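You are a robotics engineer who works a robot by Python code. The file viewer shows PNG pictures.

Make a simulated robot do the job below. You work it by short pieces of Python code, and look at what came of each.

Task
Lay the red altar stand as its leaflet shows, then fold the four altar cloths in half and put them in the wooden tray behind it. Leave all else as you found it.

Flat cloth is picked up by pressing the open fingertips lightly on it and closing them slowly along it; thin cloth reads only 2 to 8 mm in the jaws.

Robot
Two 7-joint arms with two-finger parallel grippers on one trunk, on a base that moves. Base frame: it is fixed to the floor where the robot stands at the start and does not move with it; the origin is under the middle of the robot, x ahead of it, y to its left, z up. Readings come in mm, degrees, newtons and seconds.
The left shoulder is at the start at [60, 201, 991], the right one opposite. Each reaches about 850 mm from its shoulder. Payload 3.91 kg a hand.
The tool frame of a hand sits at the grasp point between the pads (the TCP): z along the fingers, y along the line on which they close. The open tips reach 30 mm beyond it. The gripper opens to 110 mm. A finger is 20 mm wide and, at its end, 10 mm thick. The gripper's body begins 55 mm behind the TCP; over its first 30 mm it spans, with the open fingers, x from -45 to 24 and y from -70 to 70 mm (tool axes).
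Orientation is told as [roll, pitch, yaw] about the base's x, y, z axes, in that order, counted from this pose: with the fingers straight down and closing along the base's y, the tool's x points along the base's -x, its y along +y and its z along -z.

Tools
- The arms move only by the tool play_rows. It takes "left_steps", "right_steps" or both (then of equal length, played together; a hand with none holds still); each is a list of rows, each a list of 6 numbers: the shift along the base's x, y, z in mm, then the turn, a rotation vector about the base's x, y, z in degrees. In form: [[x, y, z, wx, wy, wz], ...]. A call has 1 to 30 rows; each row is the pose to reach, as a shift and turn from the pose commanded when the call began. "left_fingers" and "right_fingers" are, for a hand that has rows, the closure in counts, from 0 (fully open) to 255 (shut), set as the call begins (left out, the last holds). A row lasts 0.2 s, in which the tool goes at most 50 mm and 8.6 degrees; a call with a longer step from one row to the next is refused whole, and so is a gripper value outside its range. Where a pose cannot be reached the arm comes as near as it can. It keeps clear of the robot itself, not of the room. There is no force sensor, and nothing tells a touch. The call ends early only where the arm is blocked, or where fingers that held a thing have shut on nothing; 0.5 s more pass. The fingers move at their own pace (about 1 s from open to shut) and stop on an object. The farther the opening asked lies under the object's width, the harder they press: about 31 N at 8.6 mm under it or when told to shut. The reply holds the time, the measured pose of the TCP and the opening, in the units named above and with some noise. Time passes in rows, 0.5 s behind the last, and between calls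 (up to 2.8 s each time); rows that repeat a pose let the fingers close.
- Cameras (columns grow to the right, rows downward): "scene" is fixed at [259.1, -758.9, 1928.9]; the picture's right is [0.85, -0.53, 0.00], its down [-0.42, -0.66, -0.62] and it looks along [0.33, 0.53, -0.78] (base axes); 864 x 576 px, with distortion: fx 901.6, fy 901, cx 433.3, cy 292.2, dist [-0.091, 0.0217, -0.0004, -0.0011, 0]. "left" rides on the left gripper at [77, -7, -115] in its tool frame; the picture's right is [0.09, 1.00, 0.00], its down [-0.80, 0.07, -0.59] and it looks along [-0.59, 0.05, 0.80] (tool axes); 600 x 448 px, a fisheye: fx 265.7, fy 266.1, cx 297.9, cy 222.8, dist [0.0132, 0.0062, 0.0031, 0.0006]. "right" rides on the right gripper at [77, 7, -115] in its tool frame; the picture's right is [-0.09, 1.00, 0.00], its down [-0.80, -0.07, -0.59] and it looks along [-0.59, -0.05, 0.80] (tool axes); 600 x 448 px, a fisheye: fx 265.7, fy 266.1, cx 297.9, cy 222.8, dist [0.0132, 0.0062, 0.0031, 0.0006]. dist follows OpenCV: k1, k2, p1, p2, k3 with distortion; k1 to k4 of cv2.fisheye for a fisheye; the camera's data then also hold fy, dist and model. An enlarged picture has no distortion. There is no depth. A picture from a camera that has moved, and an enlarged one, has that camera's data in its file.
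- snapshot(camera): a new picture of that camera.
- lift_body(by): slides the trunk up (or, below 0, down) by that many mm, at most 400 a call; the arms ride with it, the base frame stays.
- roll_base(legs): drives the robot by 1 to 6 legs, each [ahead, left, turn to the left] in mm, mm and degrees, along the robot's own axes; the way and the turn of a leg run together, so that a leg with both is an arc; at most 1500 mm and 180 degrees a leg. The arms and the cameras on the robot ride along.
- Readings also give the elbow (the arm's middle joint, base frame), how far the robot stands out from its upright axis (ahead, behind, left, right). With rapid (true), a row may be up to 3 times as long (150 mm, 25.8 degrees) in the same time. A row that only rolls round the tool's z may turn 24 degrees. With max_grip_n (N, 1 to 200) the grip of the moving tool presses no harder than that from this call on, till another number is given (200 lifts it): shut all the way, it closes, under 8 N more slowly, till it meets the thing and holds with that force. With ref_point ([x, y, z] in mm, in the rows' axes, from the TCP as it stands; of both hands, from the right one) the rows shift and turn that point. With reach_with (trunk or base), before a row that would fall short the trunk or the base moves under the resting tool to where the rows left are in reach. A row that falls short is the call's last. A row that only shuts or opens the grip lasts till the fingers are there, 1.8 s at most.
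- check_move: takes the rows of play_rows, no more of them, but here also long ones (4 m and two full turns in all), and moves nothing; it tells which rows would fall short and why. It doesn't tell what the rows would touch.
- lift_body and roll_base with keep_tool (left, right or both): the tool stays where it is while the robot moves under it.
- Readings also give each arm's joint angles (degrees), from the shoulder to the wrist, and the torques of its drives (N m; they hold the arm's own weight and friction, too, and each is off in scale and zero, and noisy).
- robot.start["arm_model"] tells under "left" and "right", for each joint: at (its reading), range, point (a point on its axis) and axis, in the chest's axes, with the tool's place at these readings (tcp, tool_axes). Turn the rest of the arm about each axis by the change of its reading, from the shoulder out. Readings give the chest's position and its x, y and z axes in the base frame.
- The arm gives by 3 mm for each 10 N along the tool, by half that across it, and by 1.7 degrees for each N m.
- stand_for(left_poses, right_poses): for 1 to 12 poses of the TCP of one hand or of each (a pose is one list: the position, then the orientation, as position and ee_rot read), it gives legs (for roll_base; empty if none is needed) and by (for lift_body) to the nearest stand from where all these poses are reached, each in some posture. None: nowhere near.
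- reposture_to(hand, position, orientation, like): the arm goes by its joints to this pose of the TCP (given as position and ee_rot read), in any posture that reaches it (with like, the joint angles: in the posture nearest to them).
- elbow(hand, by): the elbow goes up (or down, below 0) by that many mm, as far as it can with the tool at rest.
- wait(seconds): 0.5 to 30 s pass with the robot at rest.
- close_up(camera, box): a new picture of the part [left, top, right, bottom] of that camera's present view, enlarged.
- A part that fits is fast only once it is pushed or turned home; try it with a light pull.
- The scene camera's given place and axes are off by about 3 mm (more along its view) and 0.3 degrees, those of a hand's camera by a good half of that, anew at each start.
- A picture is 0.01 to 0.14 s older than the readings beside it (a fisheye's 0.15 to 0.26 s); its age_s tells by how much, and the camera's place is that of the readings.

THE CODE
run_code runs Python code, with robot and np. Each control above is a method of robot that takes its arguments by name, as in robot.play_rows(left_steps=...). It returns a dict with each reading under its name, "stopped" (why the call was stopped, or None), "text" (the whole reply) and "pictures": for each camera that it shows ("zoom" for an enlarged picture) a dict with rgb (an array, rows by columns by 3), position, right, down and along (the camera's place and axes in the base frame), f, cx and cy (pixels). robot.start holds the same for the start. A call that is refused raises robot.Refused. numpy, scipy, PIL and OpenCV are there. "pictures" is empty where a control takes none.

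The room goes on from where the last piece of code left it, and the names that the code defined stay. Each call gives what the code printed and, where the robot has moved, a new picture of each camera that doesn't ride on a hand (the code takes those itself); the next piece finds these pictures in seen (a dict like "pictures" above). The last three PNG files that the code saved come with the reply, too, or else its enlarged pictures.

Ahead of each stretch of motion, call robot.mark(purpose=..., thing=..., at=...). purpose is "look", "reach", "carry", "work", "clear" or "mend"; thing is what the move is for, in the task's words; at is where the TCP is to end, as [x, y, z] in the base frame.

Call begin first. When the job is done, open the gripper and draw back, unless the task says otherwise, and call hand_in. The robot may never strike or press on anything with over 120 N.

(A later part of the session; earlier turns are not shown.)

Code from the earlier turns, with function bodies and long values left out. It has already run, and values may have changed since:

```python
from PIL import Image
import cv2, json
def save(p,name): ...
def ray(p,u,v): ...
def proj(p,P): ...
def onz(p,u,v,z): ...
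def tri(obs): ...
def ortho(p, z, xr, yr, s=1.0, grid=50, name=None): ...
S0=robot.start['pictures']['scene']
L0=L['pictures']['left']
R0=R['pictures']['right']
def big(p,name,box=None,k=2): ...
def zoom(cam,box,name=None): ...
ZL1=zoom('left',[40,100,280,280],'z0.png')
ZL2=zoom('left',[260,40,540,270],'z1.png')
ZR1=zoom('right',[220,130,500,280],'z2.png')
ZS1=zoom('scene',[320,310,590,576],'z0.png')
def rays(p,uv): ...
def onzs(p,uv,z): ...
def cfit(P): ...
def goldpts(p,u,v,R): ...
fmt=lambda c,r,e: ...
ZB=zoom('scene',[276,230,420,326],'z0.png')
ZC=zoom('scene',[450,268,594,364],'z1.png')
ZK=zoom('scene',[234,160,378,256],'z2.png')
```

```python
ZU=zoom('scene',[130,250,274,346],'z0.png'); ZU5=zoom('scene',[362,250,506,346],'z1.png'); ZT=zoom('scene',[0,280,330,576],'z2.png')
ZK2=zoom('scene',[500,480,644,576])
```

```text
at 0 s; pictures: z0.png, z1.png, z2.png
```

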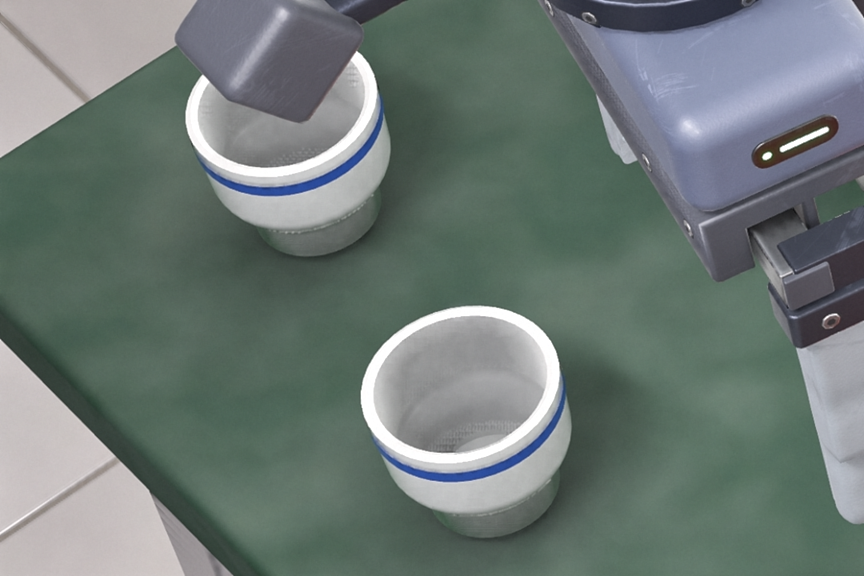

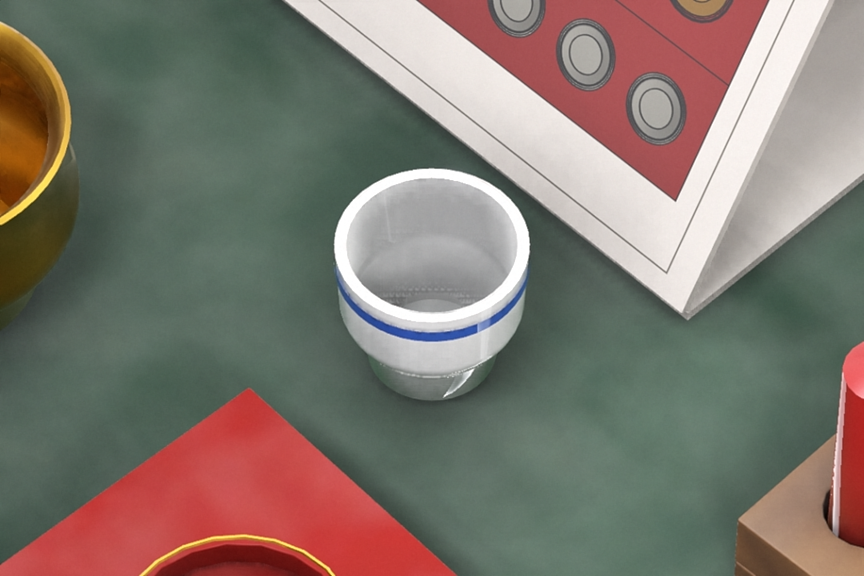

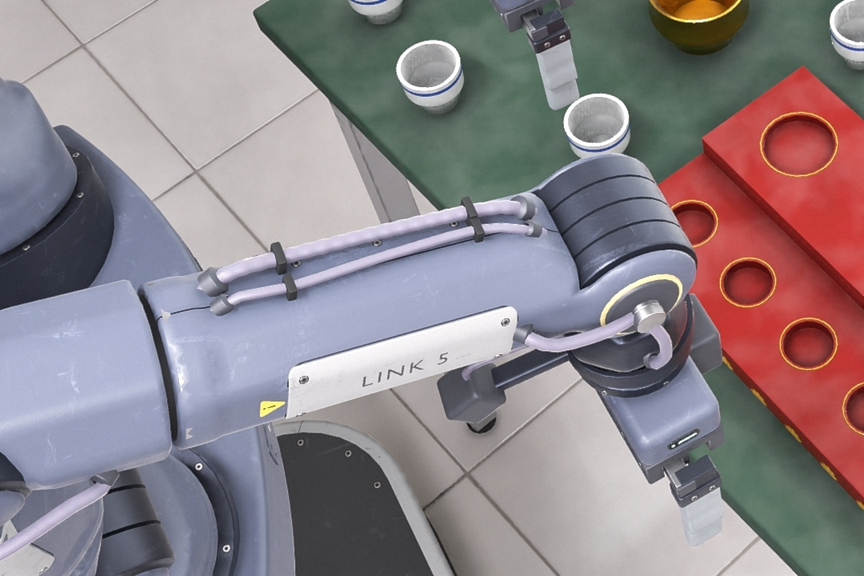

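```python
TZ=803.
def cz(p,pts,z): 
    P=onzs(p,pts,z)[:,:2]; A=np.c_[2*P,np.ones(len(P))]; s=np.linalg.lstsq(A,(P**2).sum(1),rcond=None)[0]
    c=s[:2]; r=np.sqrt(s[2]+c@c); return c.round(1).tolist(),round(float(r),1)
print('bowl foot',cz(ZB,[(352,441),(380,461),(410,471),(440,473),(480,467),(515,451),(545,421)],TZ))
rim=[(269,250),(290,190),(350,142),(435,124),(520,146),(572,190),(587,245),(560,310),(500,354),(420,371),(340,355),(285,305)]
for z in (860,865,870,875): print(' rim',z,cz(ZB,rim,z))
print('stick foot bottom',cz(ZK,[(345,385),(370,412),(420,426),(470,419),(505,395),(521,362)],TZ))
for z in (809,811,813): print(' foot top',z,cz(ZK,[(337,347),(350,382),(380,401),(425,408),(470,398),(505,373),(521,335),(505,298),(470,278),(360,303)],z))
top=[(345,186),(360,155),(405,140),(445,152),(462,180),(445,209),(403,222),(362,212)]
inner=[(364,184),(376,162),(403,154),(430,162),(441,181),(428,202),(402,209),(376,202)]
for z in (880,885,890,895): print(' top',z,cz(ZK,top,z),cz(ZK,inner,z))
print('cup5 foot',cz(ZU5,[(372,368),(390,388),(412,398),(435,400),(462,395),(485,378),(494,360)],TZ))
rim=[(334,245),(352,200),(390,175),(432,168),(480,177),(515,204),(530,245),(510,292),(470,315),(430,321),(385,312),(348,285)]
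for z in (845,850,855): print(' rim',z,cz(ZU5,rim,z))
print('cupA foot',cz(ZU,[(437,518),(460,533),(490,538),(520,530),(548,508),(560,480)],TZ))
rim=[(361,400),(378,350),(420,316),(475,305),(525,317),(556,348),(562,385),(540,425),(500,453),(450,464),(400,454),(370,430)]
for z in (845,850,855): print(' rim',z,cz(ZU,rim,z))
print('block bottom',onz(ZC,334,565,TZ),onz(ZC,207,467,TZ),onz(ZC,637,291,TZ))
for z in (825,828,831): print(' top',z,onz(ZC,341,511,z),onz(ZC,210,411,z),onz(ZC,646,236,z))
for z in (826,829): print('holes',cz(ZC,[(295,402),(305,426),(340,438),(372,428),(386,404)],z),cz(ZC,[(475,242),(488,266),(520,277),(552,268),(565,245)],z))
for z in (885,890,895,900): print('candle top',z,cz(ZC,[(314,262),(325,286),(355,295),(385,286),(397,262),(385,238),(355,230),(325,239)],z),cz(ZC,[(500,100),(511,123),(540,132),(570,124),(582,101),(570,78),(540,70),(511,78)],z))
```

```text
bowl foot ([617.5, 62.7], 30.4)
 rim 860 ([617.5, 62.8], 41.0)
 rim 865 ([615.8, 59.0], 40.9)
 rim 870 ([614.1, 55.1], 40.7)
 rim 875 ([612.4, 51.3], 40.5)
stick foot bottom ([631.0, 243.3], 25.6)
 foot top 809 ([631.8, 245.3], 26.1)
 foot top 811 ([631.2, 243.5], 26.1)
 foot top 813 ([630.5, 241.7], 26.0)
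 top 880 ([629.4, 238.7], 15.9) ([629.2, 238.6], 10.6)
 top 885 ([627.6, 233.9], 15.8) ([627.4, 233.9], 10.5)
 top 890 ([625.9, 229.2], 15.7) ([625.6, 229.1], 10.5)
 top 895 ([624.1, 224.4], 15.7) ([623.9, 224.4], 10.4)
cup5 foot ([715.5, -32.9], 16.7)
 rim 845 ([716.6, -31.2], 25.1)
 rim 850 ([714.5, -34.6], 25.0)
 rim 855 ([712.4, -37.9], 24.9)
cupA foot ([400.9, 111.4], 16.9)
 rim 845 ([401.3, 112.9], 25.4)
 rim 850 ([400.6, 108.8], 25.3)
 rim 855 ([400.0, 104.8], 25.2)
block bottom [ 752.48484527 -176.81366082  803.        ] [ 742.27453242 -135.07231779  803.        ] [ 868.68339818 -148.36626233  803.        ]
 top 825 [ 753.5342793  -175.91512975  825.        ] [ 743.08934977 -133.46242381  825.        ] [ 869.40998063 -147.33253098  825.        ]
 top 828 [ 752.19058618 -177.49947128  828.        ] [ 741.77404218 -135.1621364   828.        ] [ 867.75137936 -148.99454965  828.        ]
 top 831 [ 750.84689305 -179.08381281  831.        ] [ 740.45873459 -136.86184899  831.        ] [ 866.09277809 -150.65656832  831.        ]
holes ([772.0, -148.8], 11.5) ([840.3, -132.0], 11.6)
holes ([770.6, -150.5], 11.5) ([838.7, -133.7], 11.6)
candle top 885 ([771.6, -149.5], 10.1) ([839.7, -132.8], 10.2)
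candle top 890 ([769.1, -152.4], 10.1) ([836.9, -135.8], 10.1)
candle top 895 ([766.7, -155.3], 10.0) ([834.1, -138.8], 10.1)
candle top 900 ([764.2, -158.3], 10.0) ([831.3, -141.8], 10.0)
at 0 s; pictures: none, as the robot has not moved
```

```python
ortho(S0,803,(-100,500),(-500,400),s=1.0,grid=50,name='o0.png')
print(onz(ZL2,500,130,TZ),onz(ZL2,0,214,TZ),onz(ZL1,0,194,TZ),onz(ZL1,599,90,TZ),onz(ZR1,0,266,TZ),onz(ZR1,599,82,TZ))
print('base front',[onz(L0,u,v,z).round() for u,v in [(300,22),(350,23)] for z in (100,250)])
for nm,(u,v) in dict(leafL=(308,169),leafR=(477,303)).items(): print(nm,onz(S0,u,v,TZ))
print('leaf top',tri([(S0,362,10),(R0,462,424)]))
print(robot.stand_for(left_poses=[[631,243,865,0,0,12],[634,-231,900,0,0,12],[554,-382,860,0,0,12],[392,225,840,0,0,12]],right_poses=[[628,-503,865,0,0,12],[840,-133,870,0,0,12],[840,-133,960,0,0,12],[655,-354,1000,0,0,12]]))
```

```text
[299.00661568 275.42700249 803.        ] [375.46894539 -63.23514025 803.        ] [ 471.71689606 -471.10806215  803.        ] [371.58150857 -37.61332434 803.        ] [ 456.81165885 -449.88177038  803.        ] [365.92127239 -51.55171543 803.        ]
base front [array([255., -22., 100.]), array([272., -21., 250.]), array([236., 154., 100.]), array([255., 128., 250.])]
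leafL [691.05955705 352.38592591 803.        ]
leafR [778.50013392 -60.1184804  803.        ]
leaf top (array([ 729.7,    1.2, 1179.9]), [144.2, 144.2])
{'stopped': None, 'text': 'legs: [[225.0, -225.0, 0.0], [0.0, 0.0, 30.0]]\nby: 100.0', 'legs': [[225.0, -225.0, 0.0], [0.0, 0.0, 30.0]], 'by': 100.0, 'pictures': {}}
at 0 s; pictures: scene, o0.png
```

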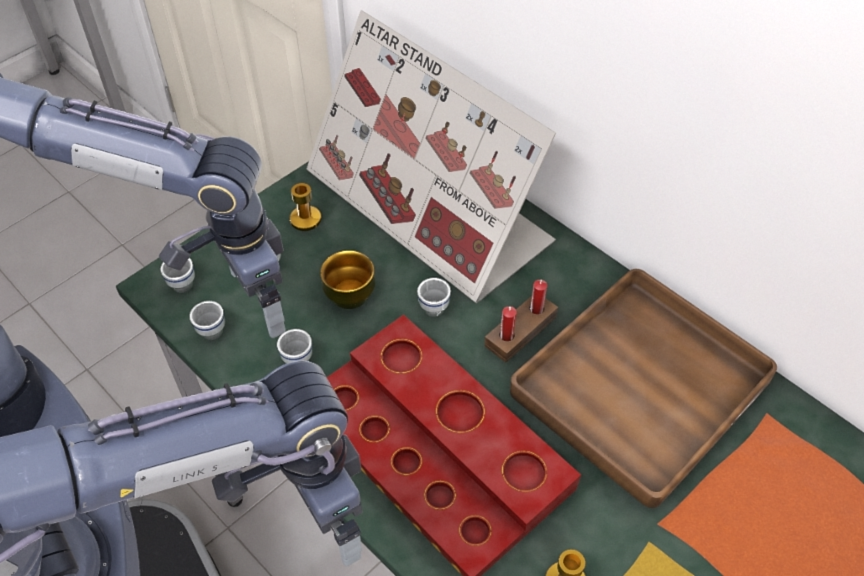

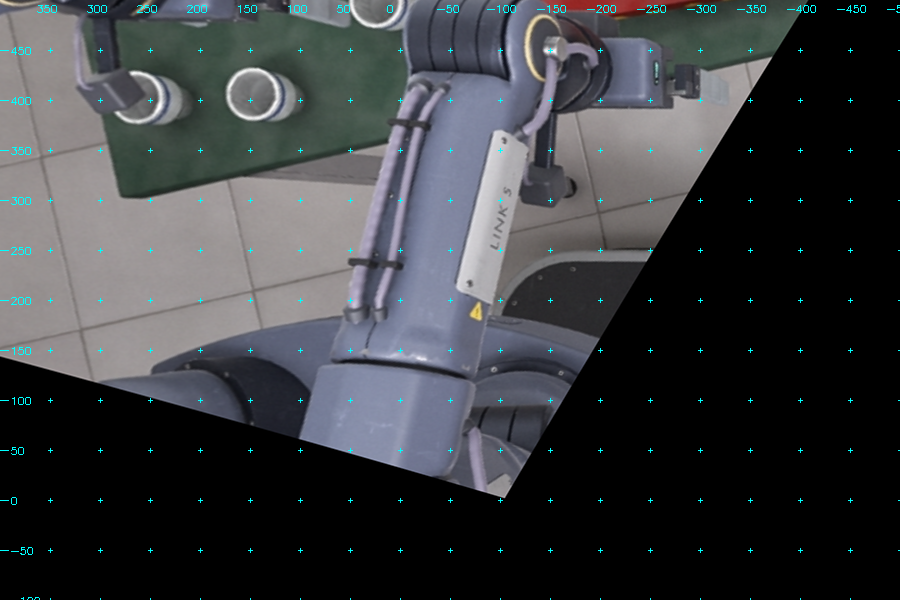

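```python
from scipy.spatial.transform import Rotation as Rot, Slerp
TA=13.0; ca,sa=np.cos(np.radians(TA)),np.sin(np.radians(TA))
def W(u,v,z=None):
    p=[u*ca-v*sa,u*sa+v*ca]; return np.array(p if z is None else p+[z])
def UV(p): return np.array([p[0]*ca+p[1]*sa,-p[0]*sa+p[1]*ca]).round(1)
ST={'r':robot.start}
def keep(r):
    if 'left_position' in r: ST['r']=r
    return r
def show(r=None):
    r=r or ST['r']
    print('t',r['time_s'],'stopped',r['stopped'],'| L',r['left_position'],r['left_ee_rot'],r['left_finger_gap'],'| R',r['right_position'],r['right_ee_rot'],r['right_finger_gap'],'| base',r['robot x, y, heading'],'chest',r['chest position'])
def arc(dx,dy,th):
    t=np.radians(th)
    if abs(t)<1e-6: return [dx,dy,0]
    V=np.array([[np.sin(t),-(1-np.cos(t))],[1-np.cos(t),np.sin(t)]])/t
    a=np.linalg.solve(V,[dx,dy]); return [float(a[0]),float(a[1]),th]
g=W(135,-300); leg=arc(g[0],g[1],TA); print(g,leg)
robot.mark(purpose='reach',thing='red altar stand',at=[617,63,852])
r=keep(robot.roll_base(legs=[leg])); print(r['text'])
```

```text
[ 199.02527505 -261.9426271 ] [168.45426901731247, -283.3966215991342, 13.0]
time_s: 2.2
left_position: [638.9, -172.4, 1007.9]
left_ee_rot: [0.0, 0.0, 13.1]
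left_finger_gap: 110.2
left_joint angles: [-38.9, 35.1, -4.9, 81.8, -14.1, 75.3, 39.7]
left_joint torques: [-4.92, -11.55, 1.84, -5.77, 0.05, -0.02, -0.02]
left_elbow: [367.0, -37.0, 1293.0]
right_position: [647.6, -499.1, 1009.2]
right_ee_rot: [0.0, 0.1, 13.3]
right_finger_gap: 110.2
right_joint angles: [0.5, 3.5, -8.0, 101.9, -20.3, 72.6, -2.8]
right_joint torques: [-2.26, -6.46, 1.75, -6.03, 0.16, -0.12, -0.16]
right_elbow: [353.0, -553.0, 1308.0]
trunk travel left (down, up): [-435.0, 155.0]
robot x, y, heading: [201.8, -263.2, 12.8]
stands out: [500.0, 290.0, 300.0, 400.0]
chest position: [204.3, -262.1, 991.0]
chest axes: [[0.9741, 0.226, -0.0014], [-0.226, 0.9741, 0.0003], [0.0014, 0.0, 1.0]]
at 2 s; pictures: scene
```

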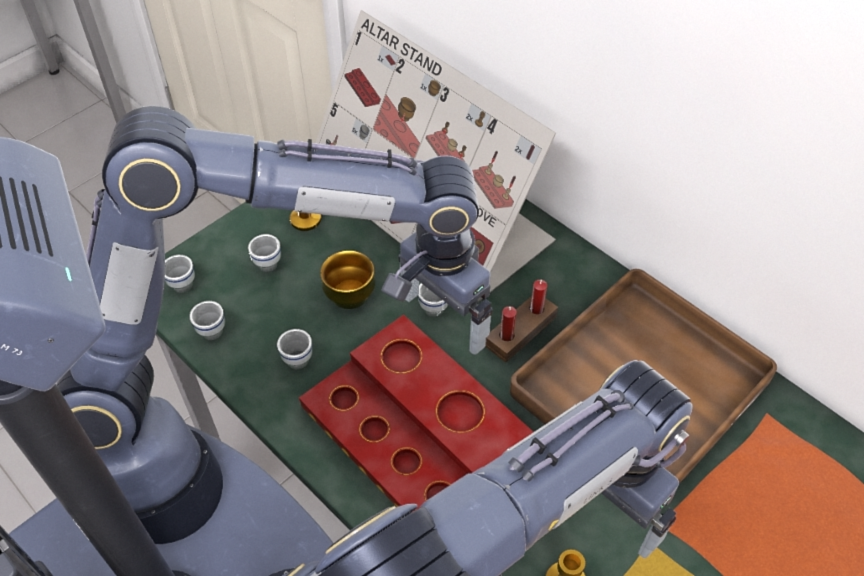

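```python
S1=seen['scene']
def snap(cam,name=None,k=2):
    p=robot.snapshot(camera=cam)['pictures'][cam]
    if name: big(p,name,k=k)
    return p
L1=snap('left','l0.png'); R1=snap('right','r0.png')
print(L1['position'],R1['position'])
rr=robot.snapshot(camera='left'); print(rr.keys(),rr['pictures']['left']['position'])
```

```text
[ 566.1 -197.2 1123.3] [ 570.6 -509.2 1124.8]
dict_keys(['stopped', 'text', 'taken', 'pictures']) [ 566.1 -197.2 1123.3]
at 2 s; pictures: l0.png, r0.png
```

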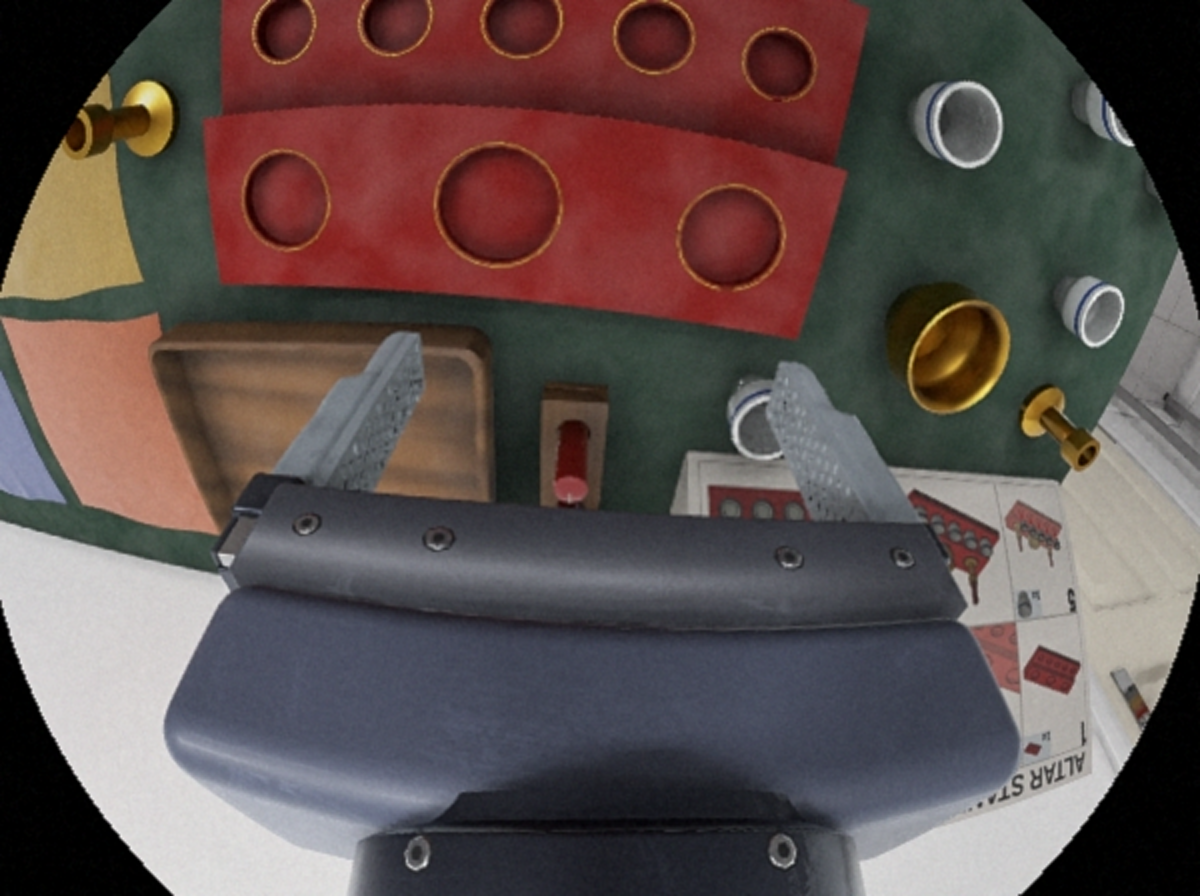

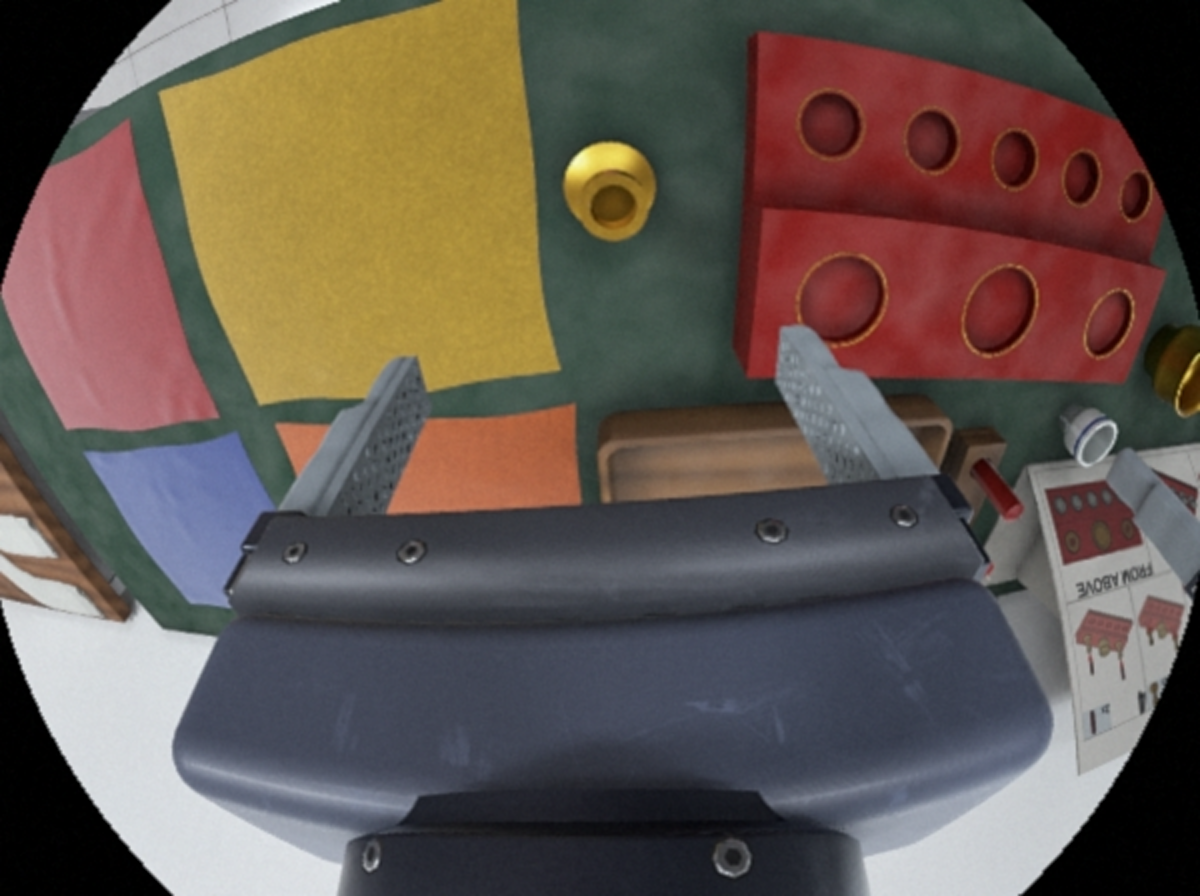

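```python
def Rt(rpy): return Rot.from_euler('xyz',rpy,degrees=True).as_matrix()@np.diag([-1.,1,-1])
def pose(h,r=None):
    r=r or ST['r']; return np.array(r[h+'_position'],float),Rt(r[h+'_ee_rot'])
FZ={}
ims=[]
for h,boxes in (('left',[[165,150,245,230],[360,165,440,245]]),('right',[[160,165,240,245],[365,150,445,230]])):
    P,Rm=pose(h)
    for i,b in enumerate(boxes):
        p=zoom(h,b); FZ[h,i]=p; im=p['rgb'].astype(np.uint8).copy()
        s=-1 if i==0 else 1
        for x in (-10,0,10):
            for y,z in ((55.1,30),(65.1,30),(55.1,0)):
                uv=proj(p,P+Rm@np.array([x,s*y,z])); cv2.drawMarker(im,tuple(int(round(a)) for a in uv),(255,0,0),cv2.MARKER_CROSS,7,1)
        ims.append(im); print(p['f'],p['cx'],p['cy'])
Image.fromarray(np.hstack(ims[:2])).save('a.png');Image.fromarray(np.hstack(ims[2:])).save('b.png')
```

```text
1679.5 938.5 532.1
1659.6 -395.4 425.4
1681.7 972.4 426.3
1604.9 -414.4 526.4
at 2 s; pictures: a.png, b.png
```

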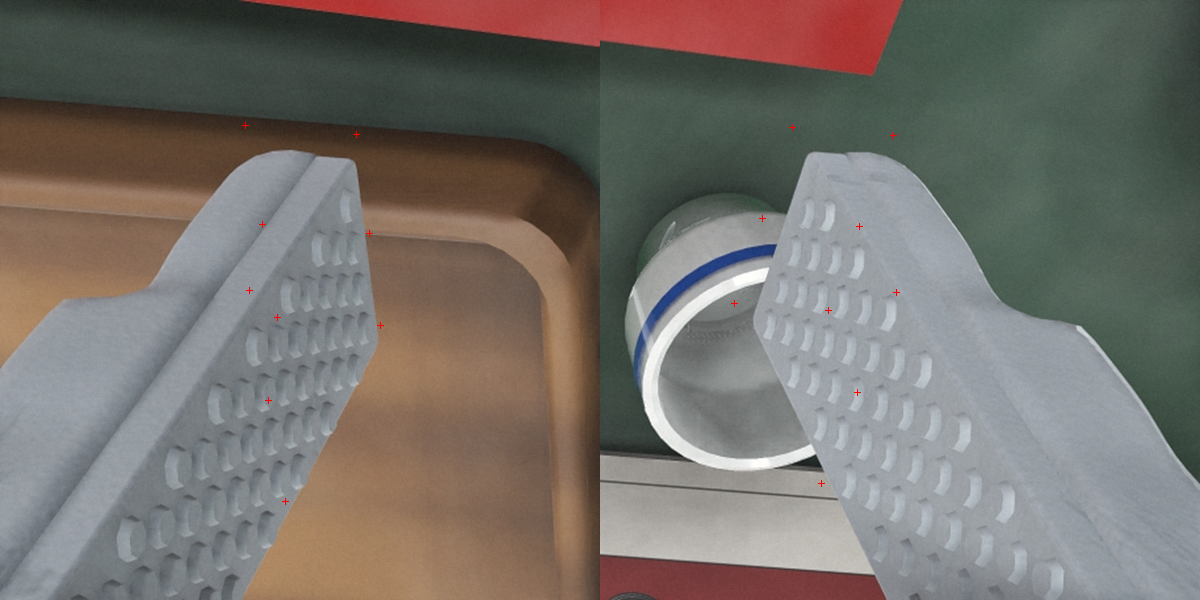

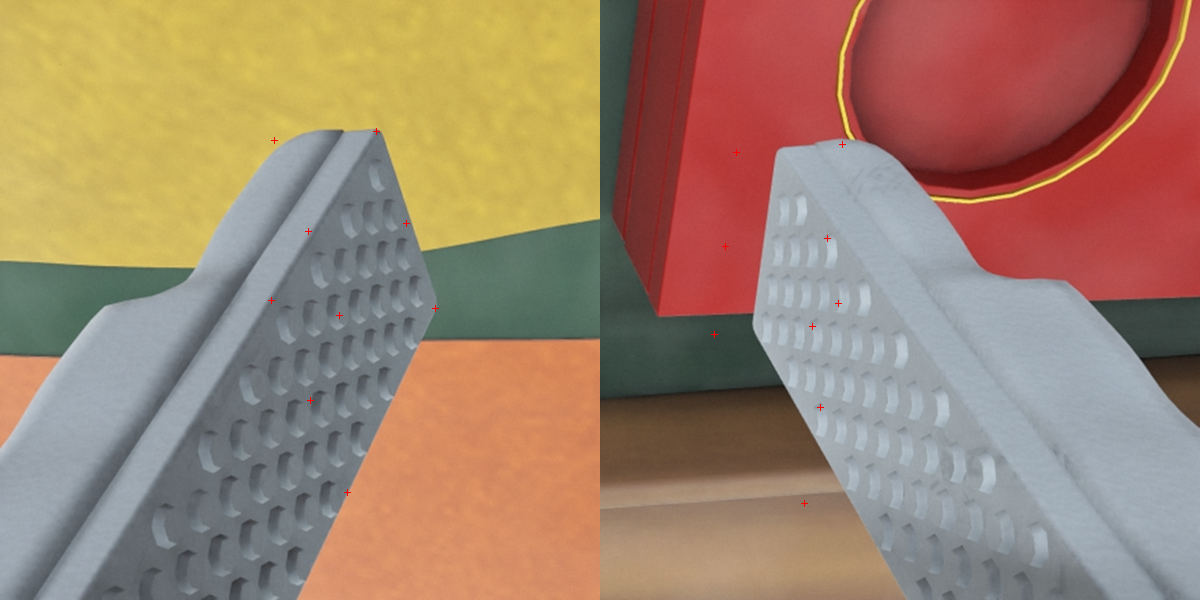

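```python
from scipy.optimize import least_squares
from scipy.ndimage import map_coordinates
def mount(h):
    s=1 if h=='left' else -1; a=np.radians(5.0); b=np.radians(36.47)
    right=np.array([s*np.sin(a),np.cos(a),0]); hz=np.array([-np.cos(a),s*np.sin(a),0])
    along=hz*np.sin(b)+np.array([0,0,1])*np.cos(b); down=np.cross(along,right)
    return np.array([76.8,-s*6.7,-115.]),np.array([right,down,along]).T
def camR(p):
    M=np.array([p['right'],p['down'],p['along']],float).T; U,_,V=np.linalg.svd(M); return U@V
def toolof(p,h):
    t,M=mount(h); Rm=camR(p)@M.T; return np.array(p['position'])-Rm@t,Rm
def rpy(Rm): return Rot.from_matrix(Rm@np.diag([-1.,1,-1])).as_euler('xyz',degrees=True)
for h,p,r in (('left',L0,robot.start),('right',R0,robot.start),('left',L1,None),('right',R1,None)):
    P,Rm=toolof(p,h); print(h,(P-pose(h,r)[0]).round(2),rpy(Rm).round(2))
def ridge(p,c,r,z,w=4.,chan='gold',n=72):
    im=p['rgb'].astype(float)
    g=im[...,1]-0.3*im[...,2]-0.15*im[...,0] if chan=='gold' else im.mean(2)
    H,Wd=g.shape; pts=[]; rs=np.arange(r-w,r+w,0.1)
    for a in np.linspace(0,2*np.pi,n,endpoint=False):
        P=np.c_[c[0]+rs*np.cos(a),c[1]+rs*np.sin(a),np.full(len(rs),z)]; uv=proj(p,P)
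        if uv.min()<1 or uv[:,0].max()>Wd-2 or uv[:,1].max()>H-2: continue
        v=map_coordinates(g,[uv[:,1],uv[:,0]],order=1); k=v.argmax()
        lo=max(v[:6].mean(),v[-6:].mean())
        if v[k]-lo<15: continue
        ww=np.clip(v-(lo+0.4*(v[k]-lo)),0,None); rr=(ww*rs).sum()/ww.sum()
        pts.append([c[0]+rr*np.cos(a),c[1]+rr*np.sin(a),z])
    return np.array(pts)
def ring(p,c,r,z):
    for w in (8,4):
        pts=ridge(p,c,r,z,w)
        if len(pts)<30: return None
        c,r,e=cfit(pts)
    return c,r,e,len(pts)
def layout(q):
    x,y,th,pl,ph,off,zl,zh=q; t=np.radians(th); eu=np.array([np.cos(t),np.sin(t)]); ev=np.array([-np.sin(t),np.cos(t)])
    C=np.array([x,y]); out=[list(C+ev*ph*k)+[zh] for k in (1,0,-1)]+[list(C-eu*off+ev*pl*k)+[zl] for k in (2,1,0,-1,-2)]
    return np.array(out)
RR=[29.3,33.3,29.3]+[20.3]*5
Q=np.array([633.5,-231,10.1,67.8,125,100.5,826.5,845])
OBS=[]   # (cam, stop, pic, ring index, direction in camera axes)
def addrings(cam,stop,p,idx=range(8),verbose=True):
    Lw=layout(Q)
    for i in idx:
        o=ring(p,Lw[i,:2],RR[i],Lw[i,2])
        if o is None or o[2]>0.35 or abs(o[1]-RR[i])>1 or o[3]<45: continue
        d=camR(p).T@(np.r_[o[0],Lw[i,2]]-p['position']); OBS.append((cam,stop,{k:v for k,v in p.items() if k!='rgb'},i,d/np.linalg.norm(d)))
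        if verbose: print(cam,stop,i,(o[0]-Lw[i,:2]).round(1),round(o[1],2),round(o[2],2),o[3])
def zoomat(cam,p,P,rad,name=None):
    P=np.asarray(P,float); pts=np.array([P+[rad*np.cos(a),rad*np.sin(a),0] for a in np.linspace(0,6.28,16)]); uv=proj(p,pts)
    H,Wd=p['rgb'].shape[:2]
    b=[max(0,uv[:,0].min()),max(0,uv[:,1].min()),min(Wd,uv[:,0].max()),min(H,uv[:,1].max())]
    return zoom(cam,b,name)
addrings('scene',0,ZS1); addrings('left',0,ZL1); addrings('right',0,ZR1)
for cam,p in (('left',L1),('right',R1)):
    for i in range(8):
        try: addrings(cam,1,zoomat(cam,p,layout(Q)[i],RR[i]+10),[i])
        except Exception as e: print(cam,i,e)
```

```text
left [ 0.22 -0.63  0.53] [ 0.08 -0.02  0.09]
right [-0.82  1.01  0.58] [0.03 0.02 0.11]
left [ 0.41 -0.66  0.4 ] [ 0.06  0.   13.18]
right [-0.77  0.94  0.56] [1.000e-02 3.000e-02 1.322e+01]
scene 0 0 [ 0.4 -0.2] 29.29 0.09 72
scene 0 1 [ 0.3 -0.1] 33.27 0.11 72
scene 0 2 [ 0.2 -0. ] 29.3 0.09 72
scene 0 3 [ 0.5 -0.6] 20.35 0.1 45
scene 0 4 [ 0.5 -0.7] 20.32 0.06 72
scene 0 5 [ 0.5 -0.7] 20.32 0.06 72
scene 0 6 [ 0.4 -0.8] 20.32 0.07 72
scene 0 7 [ 0.4 -0.8] 20.32 0.06 72
left 0 0 [-1.6 -0.4] 29.38 0.09 55
left 0 2 [-0.4 -0.3] 29.31 0.14 72
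left 0 3 [-2.2  0.1] 20.31 0.07 56
left 0 4 [-1.9  0.2] 20.28 0.09 72
left 0 5 [-1.6  0.4] 20.23 0.11 72
left 0 6 [-1.3  0.6] 20.21 0.13 72
left 0 7 [-0.9  0.9] 20.18 0.14 72
right 0 3 [-6.6  1.6] 20.36 0.11 46
right 0 5 [-5.7  1. ] 20.36 0.07 72
right 0 6 [-5.3  0.8] 20.33 0.07 72
right 0 7 [-4.8  0.5] 20.35 0.08 72
left 1 0 [-3.4  1.8] 29.44 0.09 72
left 1 1 [-2.4  1.5] 33.47 0.1 72
left 1 2 [-1.6  1.3] 29.4 0.11 72
left 1 3 [-2.8  1.1] 20.34 0.06 72
left 1 4 [-2.3  1.2] 20.32 0.06 61
left 1 5 [-1.9  1.3] 20.34 0.06 51
left 1 6 [-1.4  1.4] 20.35 0.06 54
left 1 7 [-1.   1.4] 20.3 0.07 72
right 1 0 [-8.7  5.6] 29.56 0.14 65
right 1 1 [-7.5  5. ] 33.6 0.13 72
right 1 2 [-6.2  4.3] 29.65 0.1 63
right 1 3 [-8.7  2.4] 20.32 0.16 72
right 1 4 [-8.1  2.6] 20.39 0.14 72
right 1 5 [-7.5  2.5] 20.44 0.13 72
right 1 6 [-6.9  2.3] 20.42 0.1 72
right 1 7 [-6.3  2.1] 20.47 0.06 72
at 2 s; pictures: 046_zoom.png, 047_zoom.png, 048_zoom.png
```

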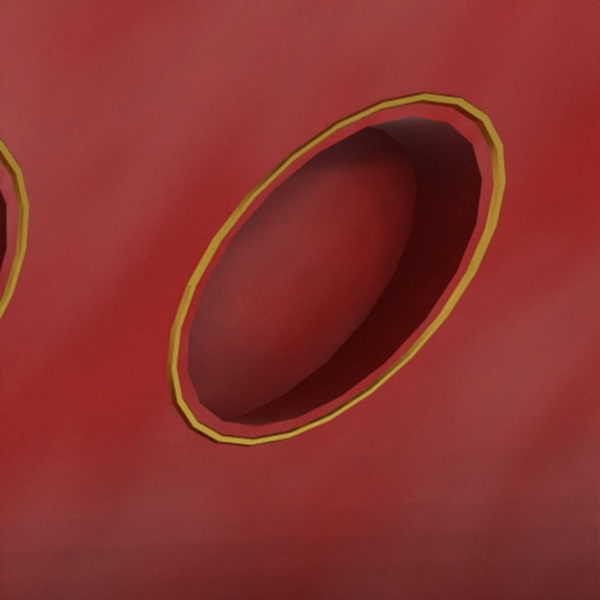

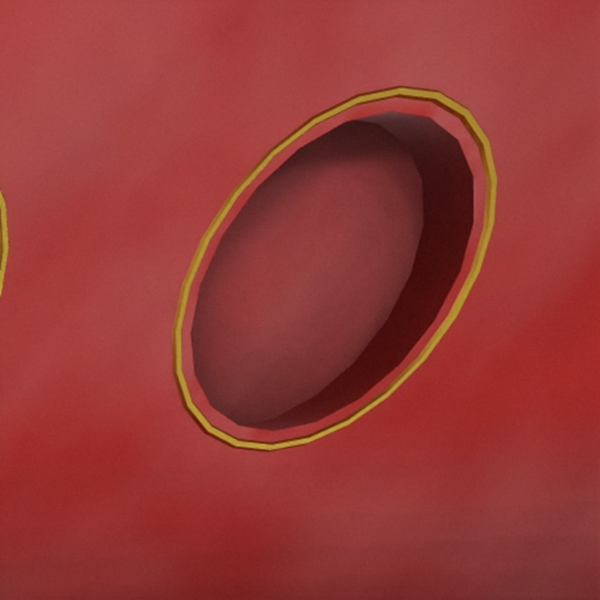

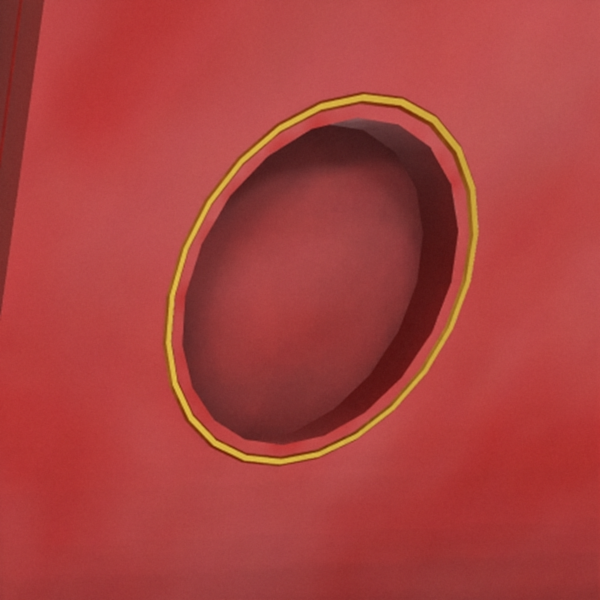

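```python
MT={'left':[],'right':[]}
def addmount(h,p,r=None):
    P,Rm=pose(h,r); MT[h].append((Rm.T@(np.array(p['position'])-P),Rm.T@camR(p)))
addmount('left',L0,robot.start);addmount('right',R0,robot.start);addmount('left',L1);addmount('right',R1)
def mount(h):
    t=np.mean([m[0] for m in MT[h]],0); M=Rot.from_matrix([m[1] for m in MT[h]]).mean().as_matrix(); return t,M
for h in MT: print(h,[m[0].round(2) for m in MT[h]])
def cdir(p,u,v):
    d=camR(p).T@ray(p,u,v)[1]; return d/np.linalg.norm(d)
FOBS=[('left',[10,-55.1,30],cdir(FZ['left',0],356,159)),('left',[-10,-55.1,30],cdir(FZ['left',0],378,342)),
('left',[10,55.1,30],cdir(FZ['left',1],208,153)),('left',[-10,55.1,30],cdir(FZ['left',1],154,327)),
('right',[10,-55.1,30],cdir(FZ['right',0],381,130)),('right',[-10,-55.1,30],cdir(FZ['right',0],437,304)),
('right',[10,55.1,30],cdir(FZ['right',1],178,149)),('right',[-10,55.1,30],cdir(FZ['right',1],152,326))]
CAL={c:np.zeros(6) for c in ('scene','left','right')}; PE={}
BASEOF={0:0}   # stop -> base stand
def truecam(cam,p,cal=None,pe=None):
    cal=CAL[cam] if cal is None else cal
    Rc=camR(p); o=np.array(p['position'])+Rc@cal[:3]; Rc=Rc@Rot.from_rotvec(np.radians(cal[3:])).as_matrix()
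    if pe is not None: o=o+pe[:3]; Rc=Rot.from_rotvec(np.radians(pe[3:])).as_matrix()@Rc
    return o,Rc
def fix(cam,p,pe=None):
    o,Rc=truecam(cam,p,None,pe); q=dict(p); q.update(position=o,right=Rc[:,0],down=Rc[:,1],along=Rc[:,2]); return q
def BA(verbose=True):
    global Q
    stops=sorted({(o[0],o[1]) for o in OBS if o[0]!='scene'}); cams=['scene','left','right']
    def unpack(x):
        return x[:8],{c:x[8+6*i:14+6*i] for i,c in enumerate(cams)},x[26:29],x[29:32],{s:x[32+6*i:38+6*i] for i,s in enumerate(stops)}
    def res(x):
        q,cal,b0,fg,pe=unpack(x); Lw=layout(q); out=[]
        for cam,stop,p,i,d in OBS:
            o,Rc=truecam(cam,p,cal[cam],pe.get((cam,stop))); X=Lw[i].copy()
            if stop==0 and cam!='scene':
                X=Rot.from_euler('z',b0[2],degrees=True).apply(X)+[b0[0],b0[1],0]
            e=Rc.T@(X-o); out+=list((e-d*(e@d))/0.12)
        for h,X,d in FOBS:
            t,M=mount(h); c=cal[h]; o=t+M@c[:3]; Rc=M@Rot.from_rotvec(np.radians(c[3:])).as_matrix()
            X=np.array(X,float); X=X+[np.sign(X[0])*fg[0],np.sign(X[1])*fg[1],fg[2]]
            e=Rc.T@(X-o); out+=list((e-d*(e@d))/0.15)
        out+=list(fg/[0.5,0.15,0.3])+list(b0/[2,2,0.2])
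        out+=list(cal['scene']/[3,3,5,.3,.3,.3])
        for c in cams[1:]: out+=list(cal[c]/[2,2,2.5,.2,.2,.2])
        for s in stops: out+=list(pe[s]/[.5,.5,.5,.07,.07,.07])
        return np.array(out)
    x0=np.r_[Q,np.zeros(24+6*len(stops))]
    s=least_squares(res,x0); q,cal,b0,fg,pe=unpack(s.x); Q=q; CAL.update(cal); PE.clear(); PE.update(pe)
    if verbose:
        sd=np.sqrt(np.diag(np.linalg.inv(s.jac.T@s.jac)))
        print('cost',round(s.cost,1),'Q',q.round(2),'sd',sd[:8].round(2)); print('b0',b0.round(2),'fg',fg.round(2))
        for c in cams: print(c,cal[c].round(2))
        for k in stops: print(k,pe[k].round(2))
BA(); print(layout(Q).round(1))
```

```text
left [array([  76.6,   -7.6, -115.5]), array([  76.53,   -7.65, -115.4 ])]
right [array([  77.59,    7.64, -115.6 ]), array([  77.46,    7.88, -115.46])]
cost 21.3 Q [ 629.51 -230.33   10.46   67.89  124.78   99.87  823.35  843.41] sd [0.54 0.47 0.06 0.12 0.22 0.19 0.82 0.82]
b0 [ 0.66 -1.01 -0.08] fg [-0.43  0.09 -0.13]
scene [-0.77  0.64  0.83 -0.08 -0.19 -0.29]
left [-0.59 -2.18  2.4   0.13 -0.09 -0.05]
right [-2.07 -0.19  5.1  -0.01 -0.01  0.08]
('left', 0) [-0.54 -0.06  0.38 -0.01 -0.02 -0.06]
('left', 1) [-0.4   0.1   0.29  0.05  0.05 -0.01]
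('right', 0) [ 0.5   0.12 -0.2  -0.02 -0.04  0.01]
('right', 1) [ 0.46 -0.17 -0.46  0.04  0.03 -0.05]
[[ 606.9 -107.6  843.4]
 [ 629.5 -230.3  843.4]
 [ 652.2 -353.   843.4]
 [ 506.7 -114.9  823.3]
 [ 519.  -181.7  823.3]
 [ 531.3 -248.5  823.3]
 [ 543.6 -315.2  823.3]
 [ 555.9 -382.   823.3]]
at 2 s; pictures: none, as the robot has not moved
```

```python
from scipy.ndimage import gaussian_filter, gaussian_filter1d
def edges(p,c,r,z,w,ang=(0,360),n=90,sign=0,chan=None):
    im=p['rgb'].astype(float); H,Wd=im.shape[:2]; pts=[]; st=0.05; rs=np.arange(r-w,r+w,st)
    for a in np.radians(np.linspace(ang[0],ang[1],n,endpoint=False)):
        P=np.c_[c[0]+rs*np.cos(a),c[1]+rs*np.sin(a),np.full(len(rs),z)]; uv=proj(p,P)
        if uv.min()<1 or uv[:,0].max()>Wd-2 or uv[:,1].max()>H-2: continue
        v=np.stack([map_coordinates(im[...,k],[uv[:,1],uv[:,0]],order=1) for k in range(3)],1)
        g=gaussian_filter1d(v,4,axis=0,order=1,mode='nearest')
        m=np.linalg.norm(g,axis=1) if sign==0 else sign*(g@np.array(chan if chan is not None else [1,1,1.])/1.7)
        k=m.argmax()
        if m[k]<0.8 or k<3 or k>len(rs)-4: continue
        pts.append([c[0]+rs[k]*np.cos(a),c[1]+rs[k]*np.sin(a),z])
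    return np.array(pts)
def rfit(P,c,r,fixr=False):
    P=P[:,:2]
    f=(lambda x:np.linalg.norm(P-x[:2],axis=1)-(r if fixr else x[2]))
    s=least_squares(f,np.r_[c[:2],r],loss='cauchy',f_scale=0.3); s=least_squares(f,s.x,loss='cauchy',f_scale=0.12); e=f(s.x)
    return s.x[:2],(r if fixr else s.x[2]),int((np.abs(e)<0.3).sum())
VIS=[]
def circ(p,c,r,z,w=(4,1.5),ang=(0,360),sign=0,chan=None,fixr=False,label=''):
    for ww in w:
        P=edges(p,c,r,z,ww,ang,sign=sign,chan=chan); c,r,n=rfit(P,np.array(c,float),r,fixr)
    im=np.ascontiguousarray(p['rgb']).astype(np.uint8).copy()
    for a in np.linspace(0,6.283,48):
        uv=proj(p,[c[0]+r*np.cos(a),c[1]+r*np.sin(a),z]); cv2.circle(im,(int(round(uv[0])),int(round(uv[1]))),1,(255,0,255),-1)
    VIS.append(im); print(label,'z',round(z,1),'c',c.round(2),'r',round(r,2),'n',n)
    return c,r
def vis(name='v.png',h=450):
    ims=[cv2.resize(i,(int(i.shape[1]*h/i.shape[0]),h),interpolation=cv2.INTER_AREA) for i in VIS]; VIS.clear()
    rows=[np.hstack(ims[i:i+3]) for i in range(0,len(ims),3)]; w=max(r.shape[1] for r in rows)
    Image.fromarray(np.vstack([np.pad(r,((0,0),(0,w-r.shape[1]),(0,0))) for r in rows])).save(name)
TZ=801.
zb=fix('left',zoomat('left',L1,[614,62,845],62),PE['left',1]); zk=fix('left',zoomat('left',L1,[627,243,850],55),PE['left',1]); zk2=fix('right',zoomat('right',R1,[625,-503,850],35),PE['right',1])
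circ(fix('scene',ZB),[613,63],41,858,sign=-1,chan=[1,1,0],label='bowl S'); circ(zb,[613,63],41,858,w=(6,1.5),sign=-1,chan=[1,1,0],label='bowl L')
circ(fix('scene',ZK),[626,243],16,873,sign=-1,chan=[1,1,0],label='stick S'); circ(zk,[626,243],16,873,sign=-1,chan=[1,1,0],label='stick L')
circ(fix('scene',ZK2),[626,-503],10.5,873,sign=1,chan=[1,1,0],label='stick2 S'); circ(zk2,[626,-503],10.5,873,sign=1,chan=[1,1,0],label='stick2 R')
vis()
```

```text
bowl S z 858 c [611.37  63.39] r 40.97 n 85
bowl L z 858 c [611.04  63.6 ] r 41.0 n 77
stick S z 873 c [623.72 243.76] r 15.97 n 82
stick L z 873 c [623.75 244.42] r 16.89 n 24
stick2 S z 873 c [ 626.57 -502.6 ] r 11.71 n 3
stick2 R z 873 c [ 621.86 -502.69] r 8.95 n 15
at 2 s; pictures: v.png
```

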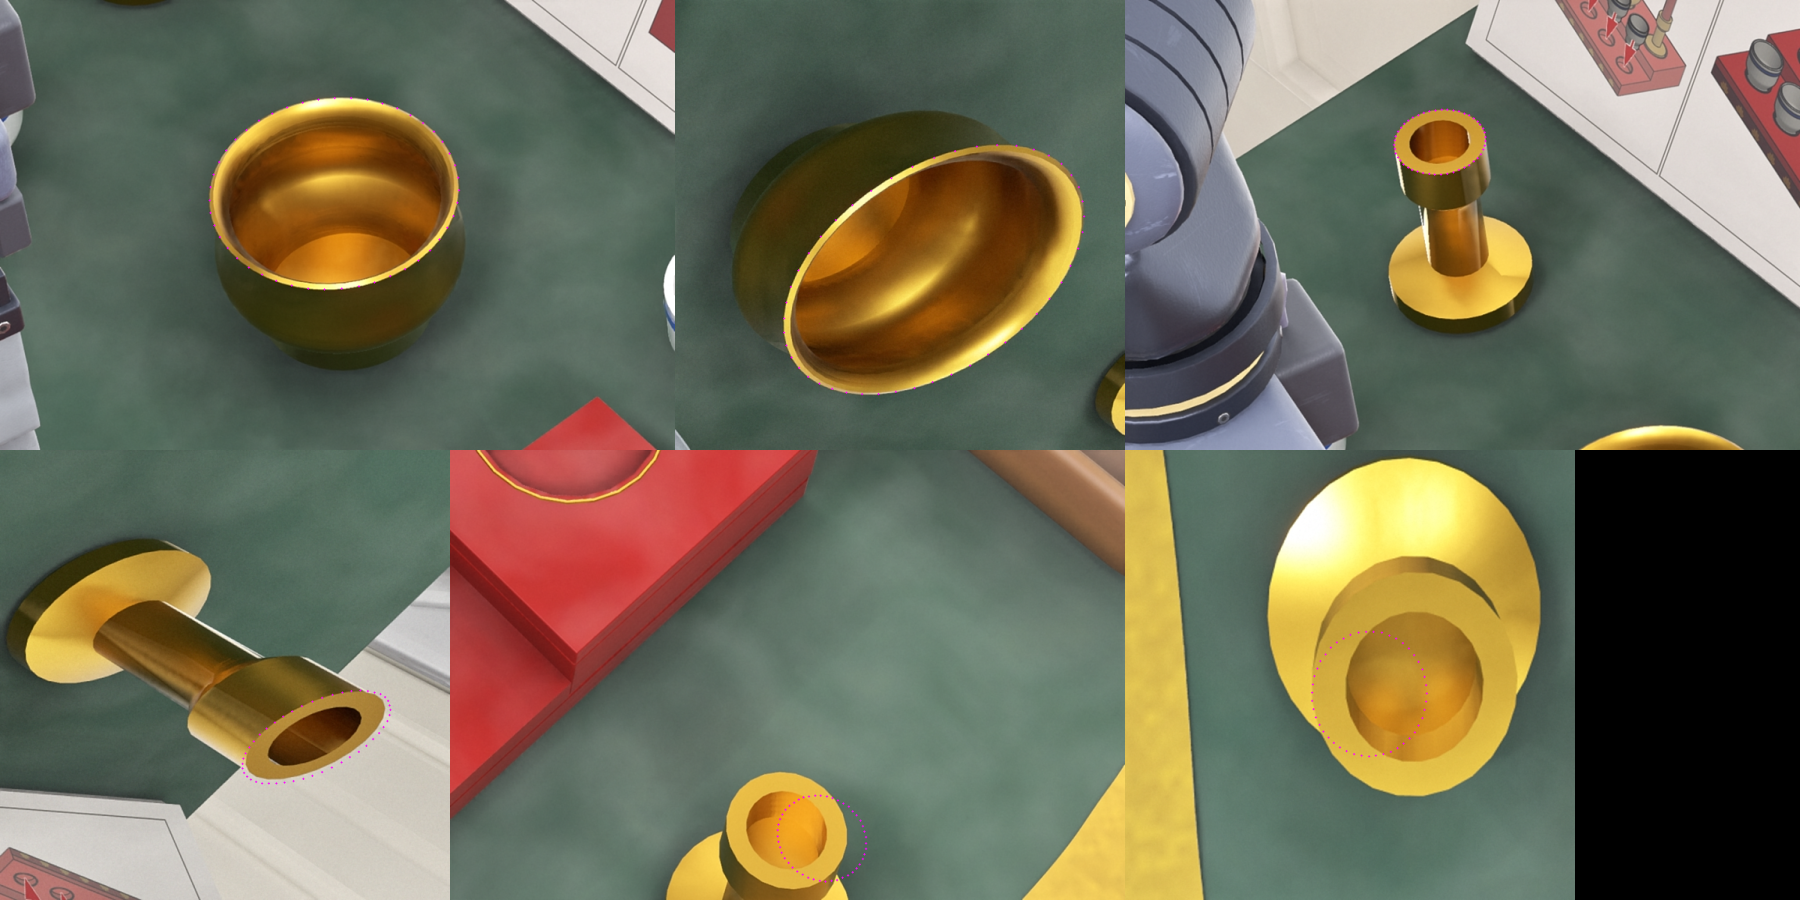

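```python
CMD={}
def sync(hs=('left','right')):
    for h in hs: CMD[h]=pose(h)
sync()
def asR(o): return o if (isinstance(o,np.ndarray) and o.shape==(3,3)) else Rt([0,0,o] if np.isscalar(o) else o)
def curve(h,wps,rad=50.,start=None):
    # wps: (pos, orientation or None, speed mm/row on the way to it)
    P0,R0_=start or CMD[h]; Ps=[np.array(P0,float)]; Rs=[R0_]; Vs=[]
    for w in wps:
        Ps.append(np.array(w[0],float)); Rs.append(Rs[-1] if len(w)<2 or w[1] is None else asR(w[1])); Vs.append(w[2] if len(w)>2 else 46.)
    n=len(Ps)-1; Ln=[max(np.linalg.norm(Ps[i+1]-Ps[i]),1e-6) for i in range(n)]
    X=[np.r_[Ps[i],i] for i in range(n+1)]; pts=[]; prev=X[0]
    for i in range(n):
        if i<n-1:
            d=min(rad,Ln[i]*(0.5 if i>0 else 0.6),Ln[i+1]*(0.5 if i<n-2 else 0.5))
            a=X[i+1]+(X[i]-X[i+1])*d/Ln[i]; b=X[i+1]+(X[i+2]-X[i+1])*d/Ln[i+1]
            pts+=[prev+(a-prev)*t for t in np.linspace(0,1,60,endpoint=False)]
            pts+=[(1-t)**2*a+2*t*(1-t)*X[i+1]+t*t*b for t in np.linspace(0,1,40,endpoint=False)]; prev=b
        else: pts+=[prev+(X[-1]-prev)*t for t in np.linspace(0,1,60)]
    pts=np.array(pts); s=np.clip(pts[:,3],0,n); rots=Slerp(np.arange(n+1),Rot.from_matrix(Rs))(s)
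    dl=np.linalg.norm(np.diff(pts[:,:3],axis=0),axis=1); da=np.degrees((rots[1:]*rots[:-1].inv()).magnitude())
    ds=np.maximum(np.maximum(dl,da*46/7.8),1e-6); v=np.array([Vs[min(int(x),n-1)] for x in s],float); acc=24.
    v[0]=4; v[-1]=2
    for i in range(1,len(v)): v[i]=min(v[i],np.sqrt(v[i-1]**2+2*acc*ds[i-1]))
    for i in range(len(v)-2,-1,-1): v[i]=min(v[i],np.sqrt(v[i+1]**2+2*acc*ds[i]))
    T=np.r_[0,np.cumsum(ds*2/(v[1:]+v[:-1]))]
    return T,pts[:,:3],rots
def sample(cv,N):
    T,P,rots=cv; ts=np.linspace(0,T[-1],N+1)[1:]; ts[-1]=T[-1]
    return np.stack([np.interp(ts,T,P[:,k]) for k in range(3)],1),Slerp(T,rots)(ts).as_matrix()
def torows(h,P,Rs):
    P0,R0_=CMD[h]
    return [list(map(float,np.r_[p-P0,Rot.from_matrix(Rm@R0_.T).as_rotvec(degrees=True)])) for p,Rm in zip(P,Rs)]
def cnt(gap): return int(round(np.clip(255*(1-gap/110.),0,255)))
def play(paths,gaps={},force=None,check=False,quiet=False,**kw):
    N=len(next(iter(paths.values()))[0]); r=None
    for a in range(0,N,30):
        args={h+'_steps':torows(h,P[a:a+30],Rs[a:a+30]) for h,(P,Rs) in paths.items()}
        if check:
            print(robot.check_move(**args)['text']); continue
        for h,g in gaps.items():
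            if g is not None: args[h+'_fingers']=cnt(g)
        if force: args['max_grip_n']=force
        r=keep(robot.play_rows(**args,**kw))
        for h,(P,Rs) in paths.items(): CMD[h]=(P[a:a+30][-1].copy(),Rs[a:a+30][-1].copy())
        if r['stopped']: print('STOPPED',r['text']); sync(paths.keys()); break
    if r and not quiet:
        for h in paths: print(h,'rows',N,'at',r[h+'_position'],r[h+'_ee_rot'],'err',(np.array(r[h+'_position'])-CMD[h][0]).round(1),'gap',r[h+'_finger_gap'],'tq',r[h+'_joint torques'],'t',r['time_s'])
    return r
def go(left=None,right=None,lg=None,rg=None,force=None,rad=50.,check=False,nmin=1,**kw):
    cs={h:curve(h,w,rad) for h,w in (('left',left),('right',right)) if w}
    N=max(nmin,max(int(np.ceil(c[0][-1])) for c in cs.values()))
    return play({h:sample(c,N) for h,c in cs.items()},{h:g for h,g in (('left',lg),('right',rg)) if h in cs},force,check,**kw)
def grip(lg=None,rg=None,force=None,n=1):
    gs={h:g for h,g in (('left',lg),('right',rg)) if g is not None}
    return play({h:(np.array([CMD[h][0]]*n),np.array([CMD[h][1]]*n)) for h in gs},gs,force)
def mark(p,t,at): robot.mark(purpose=p,thing=t,at=[float(round(a,1)) for a in at])
B=np.array([611.2,63.5])
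wp=[([*B,935],13),([*B,850],13,25)]
go(left=wp,check=True)
mark('reach','bowl',[*B,850]); go(left=wp,rad=45)
L2=snap('left','l0.png'); addmount('left',L2)
```

```text
every row is in reach
left rows 11 at [610.8, 63.3, 849.9] [0.1, 0.1, 13.1] err [-0.4 -0.2 -0.1] gap 110.2 tq [-5.0, -11.8, 1.81, -4.44, 0.06, -0.02, -0.07] t 4.9
at 5 s; pictures: scene, l0.png
```

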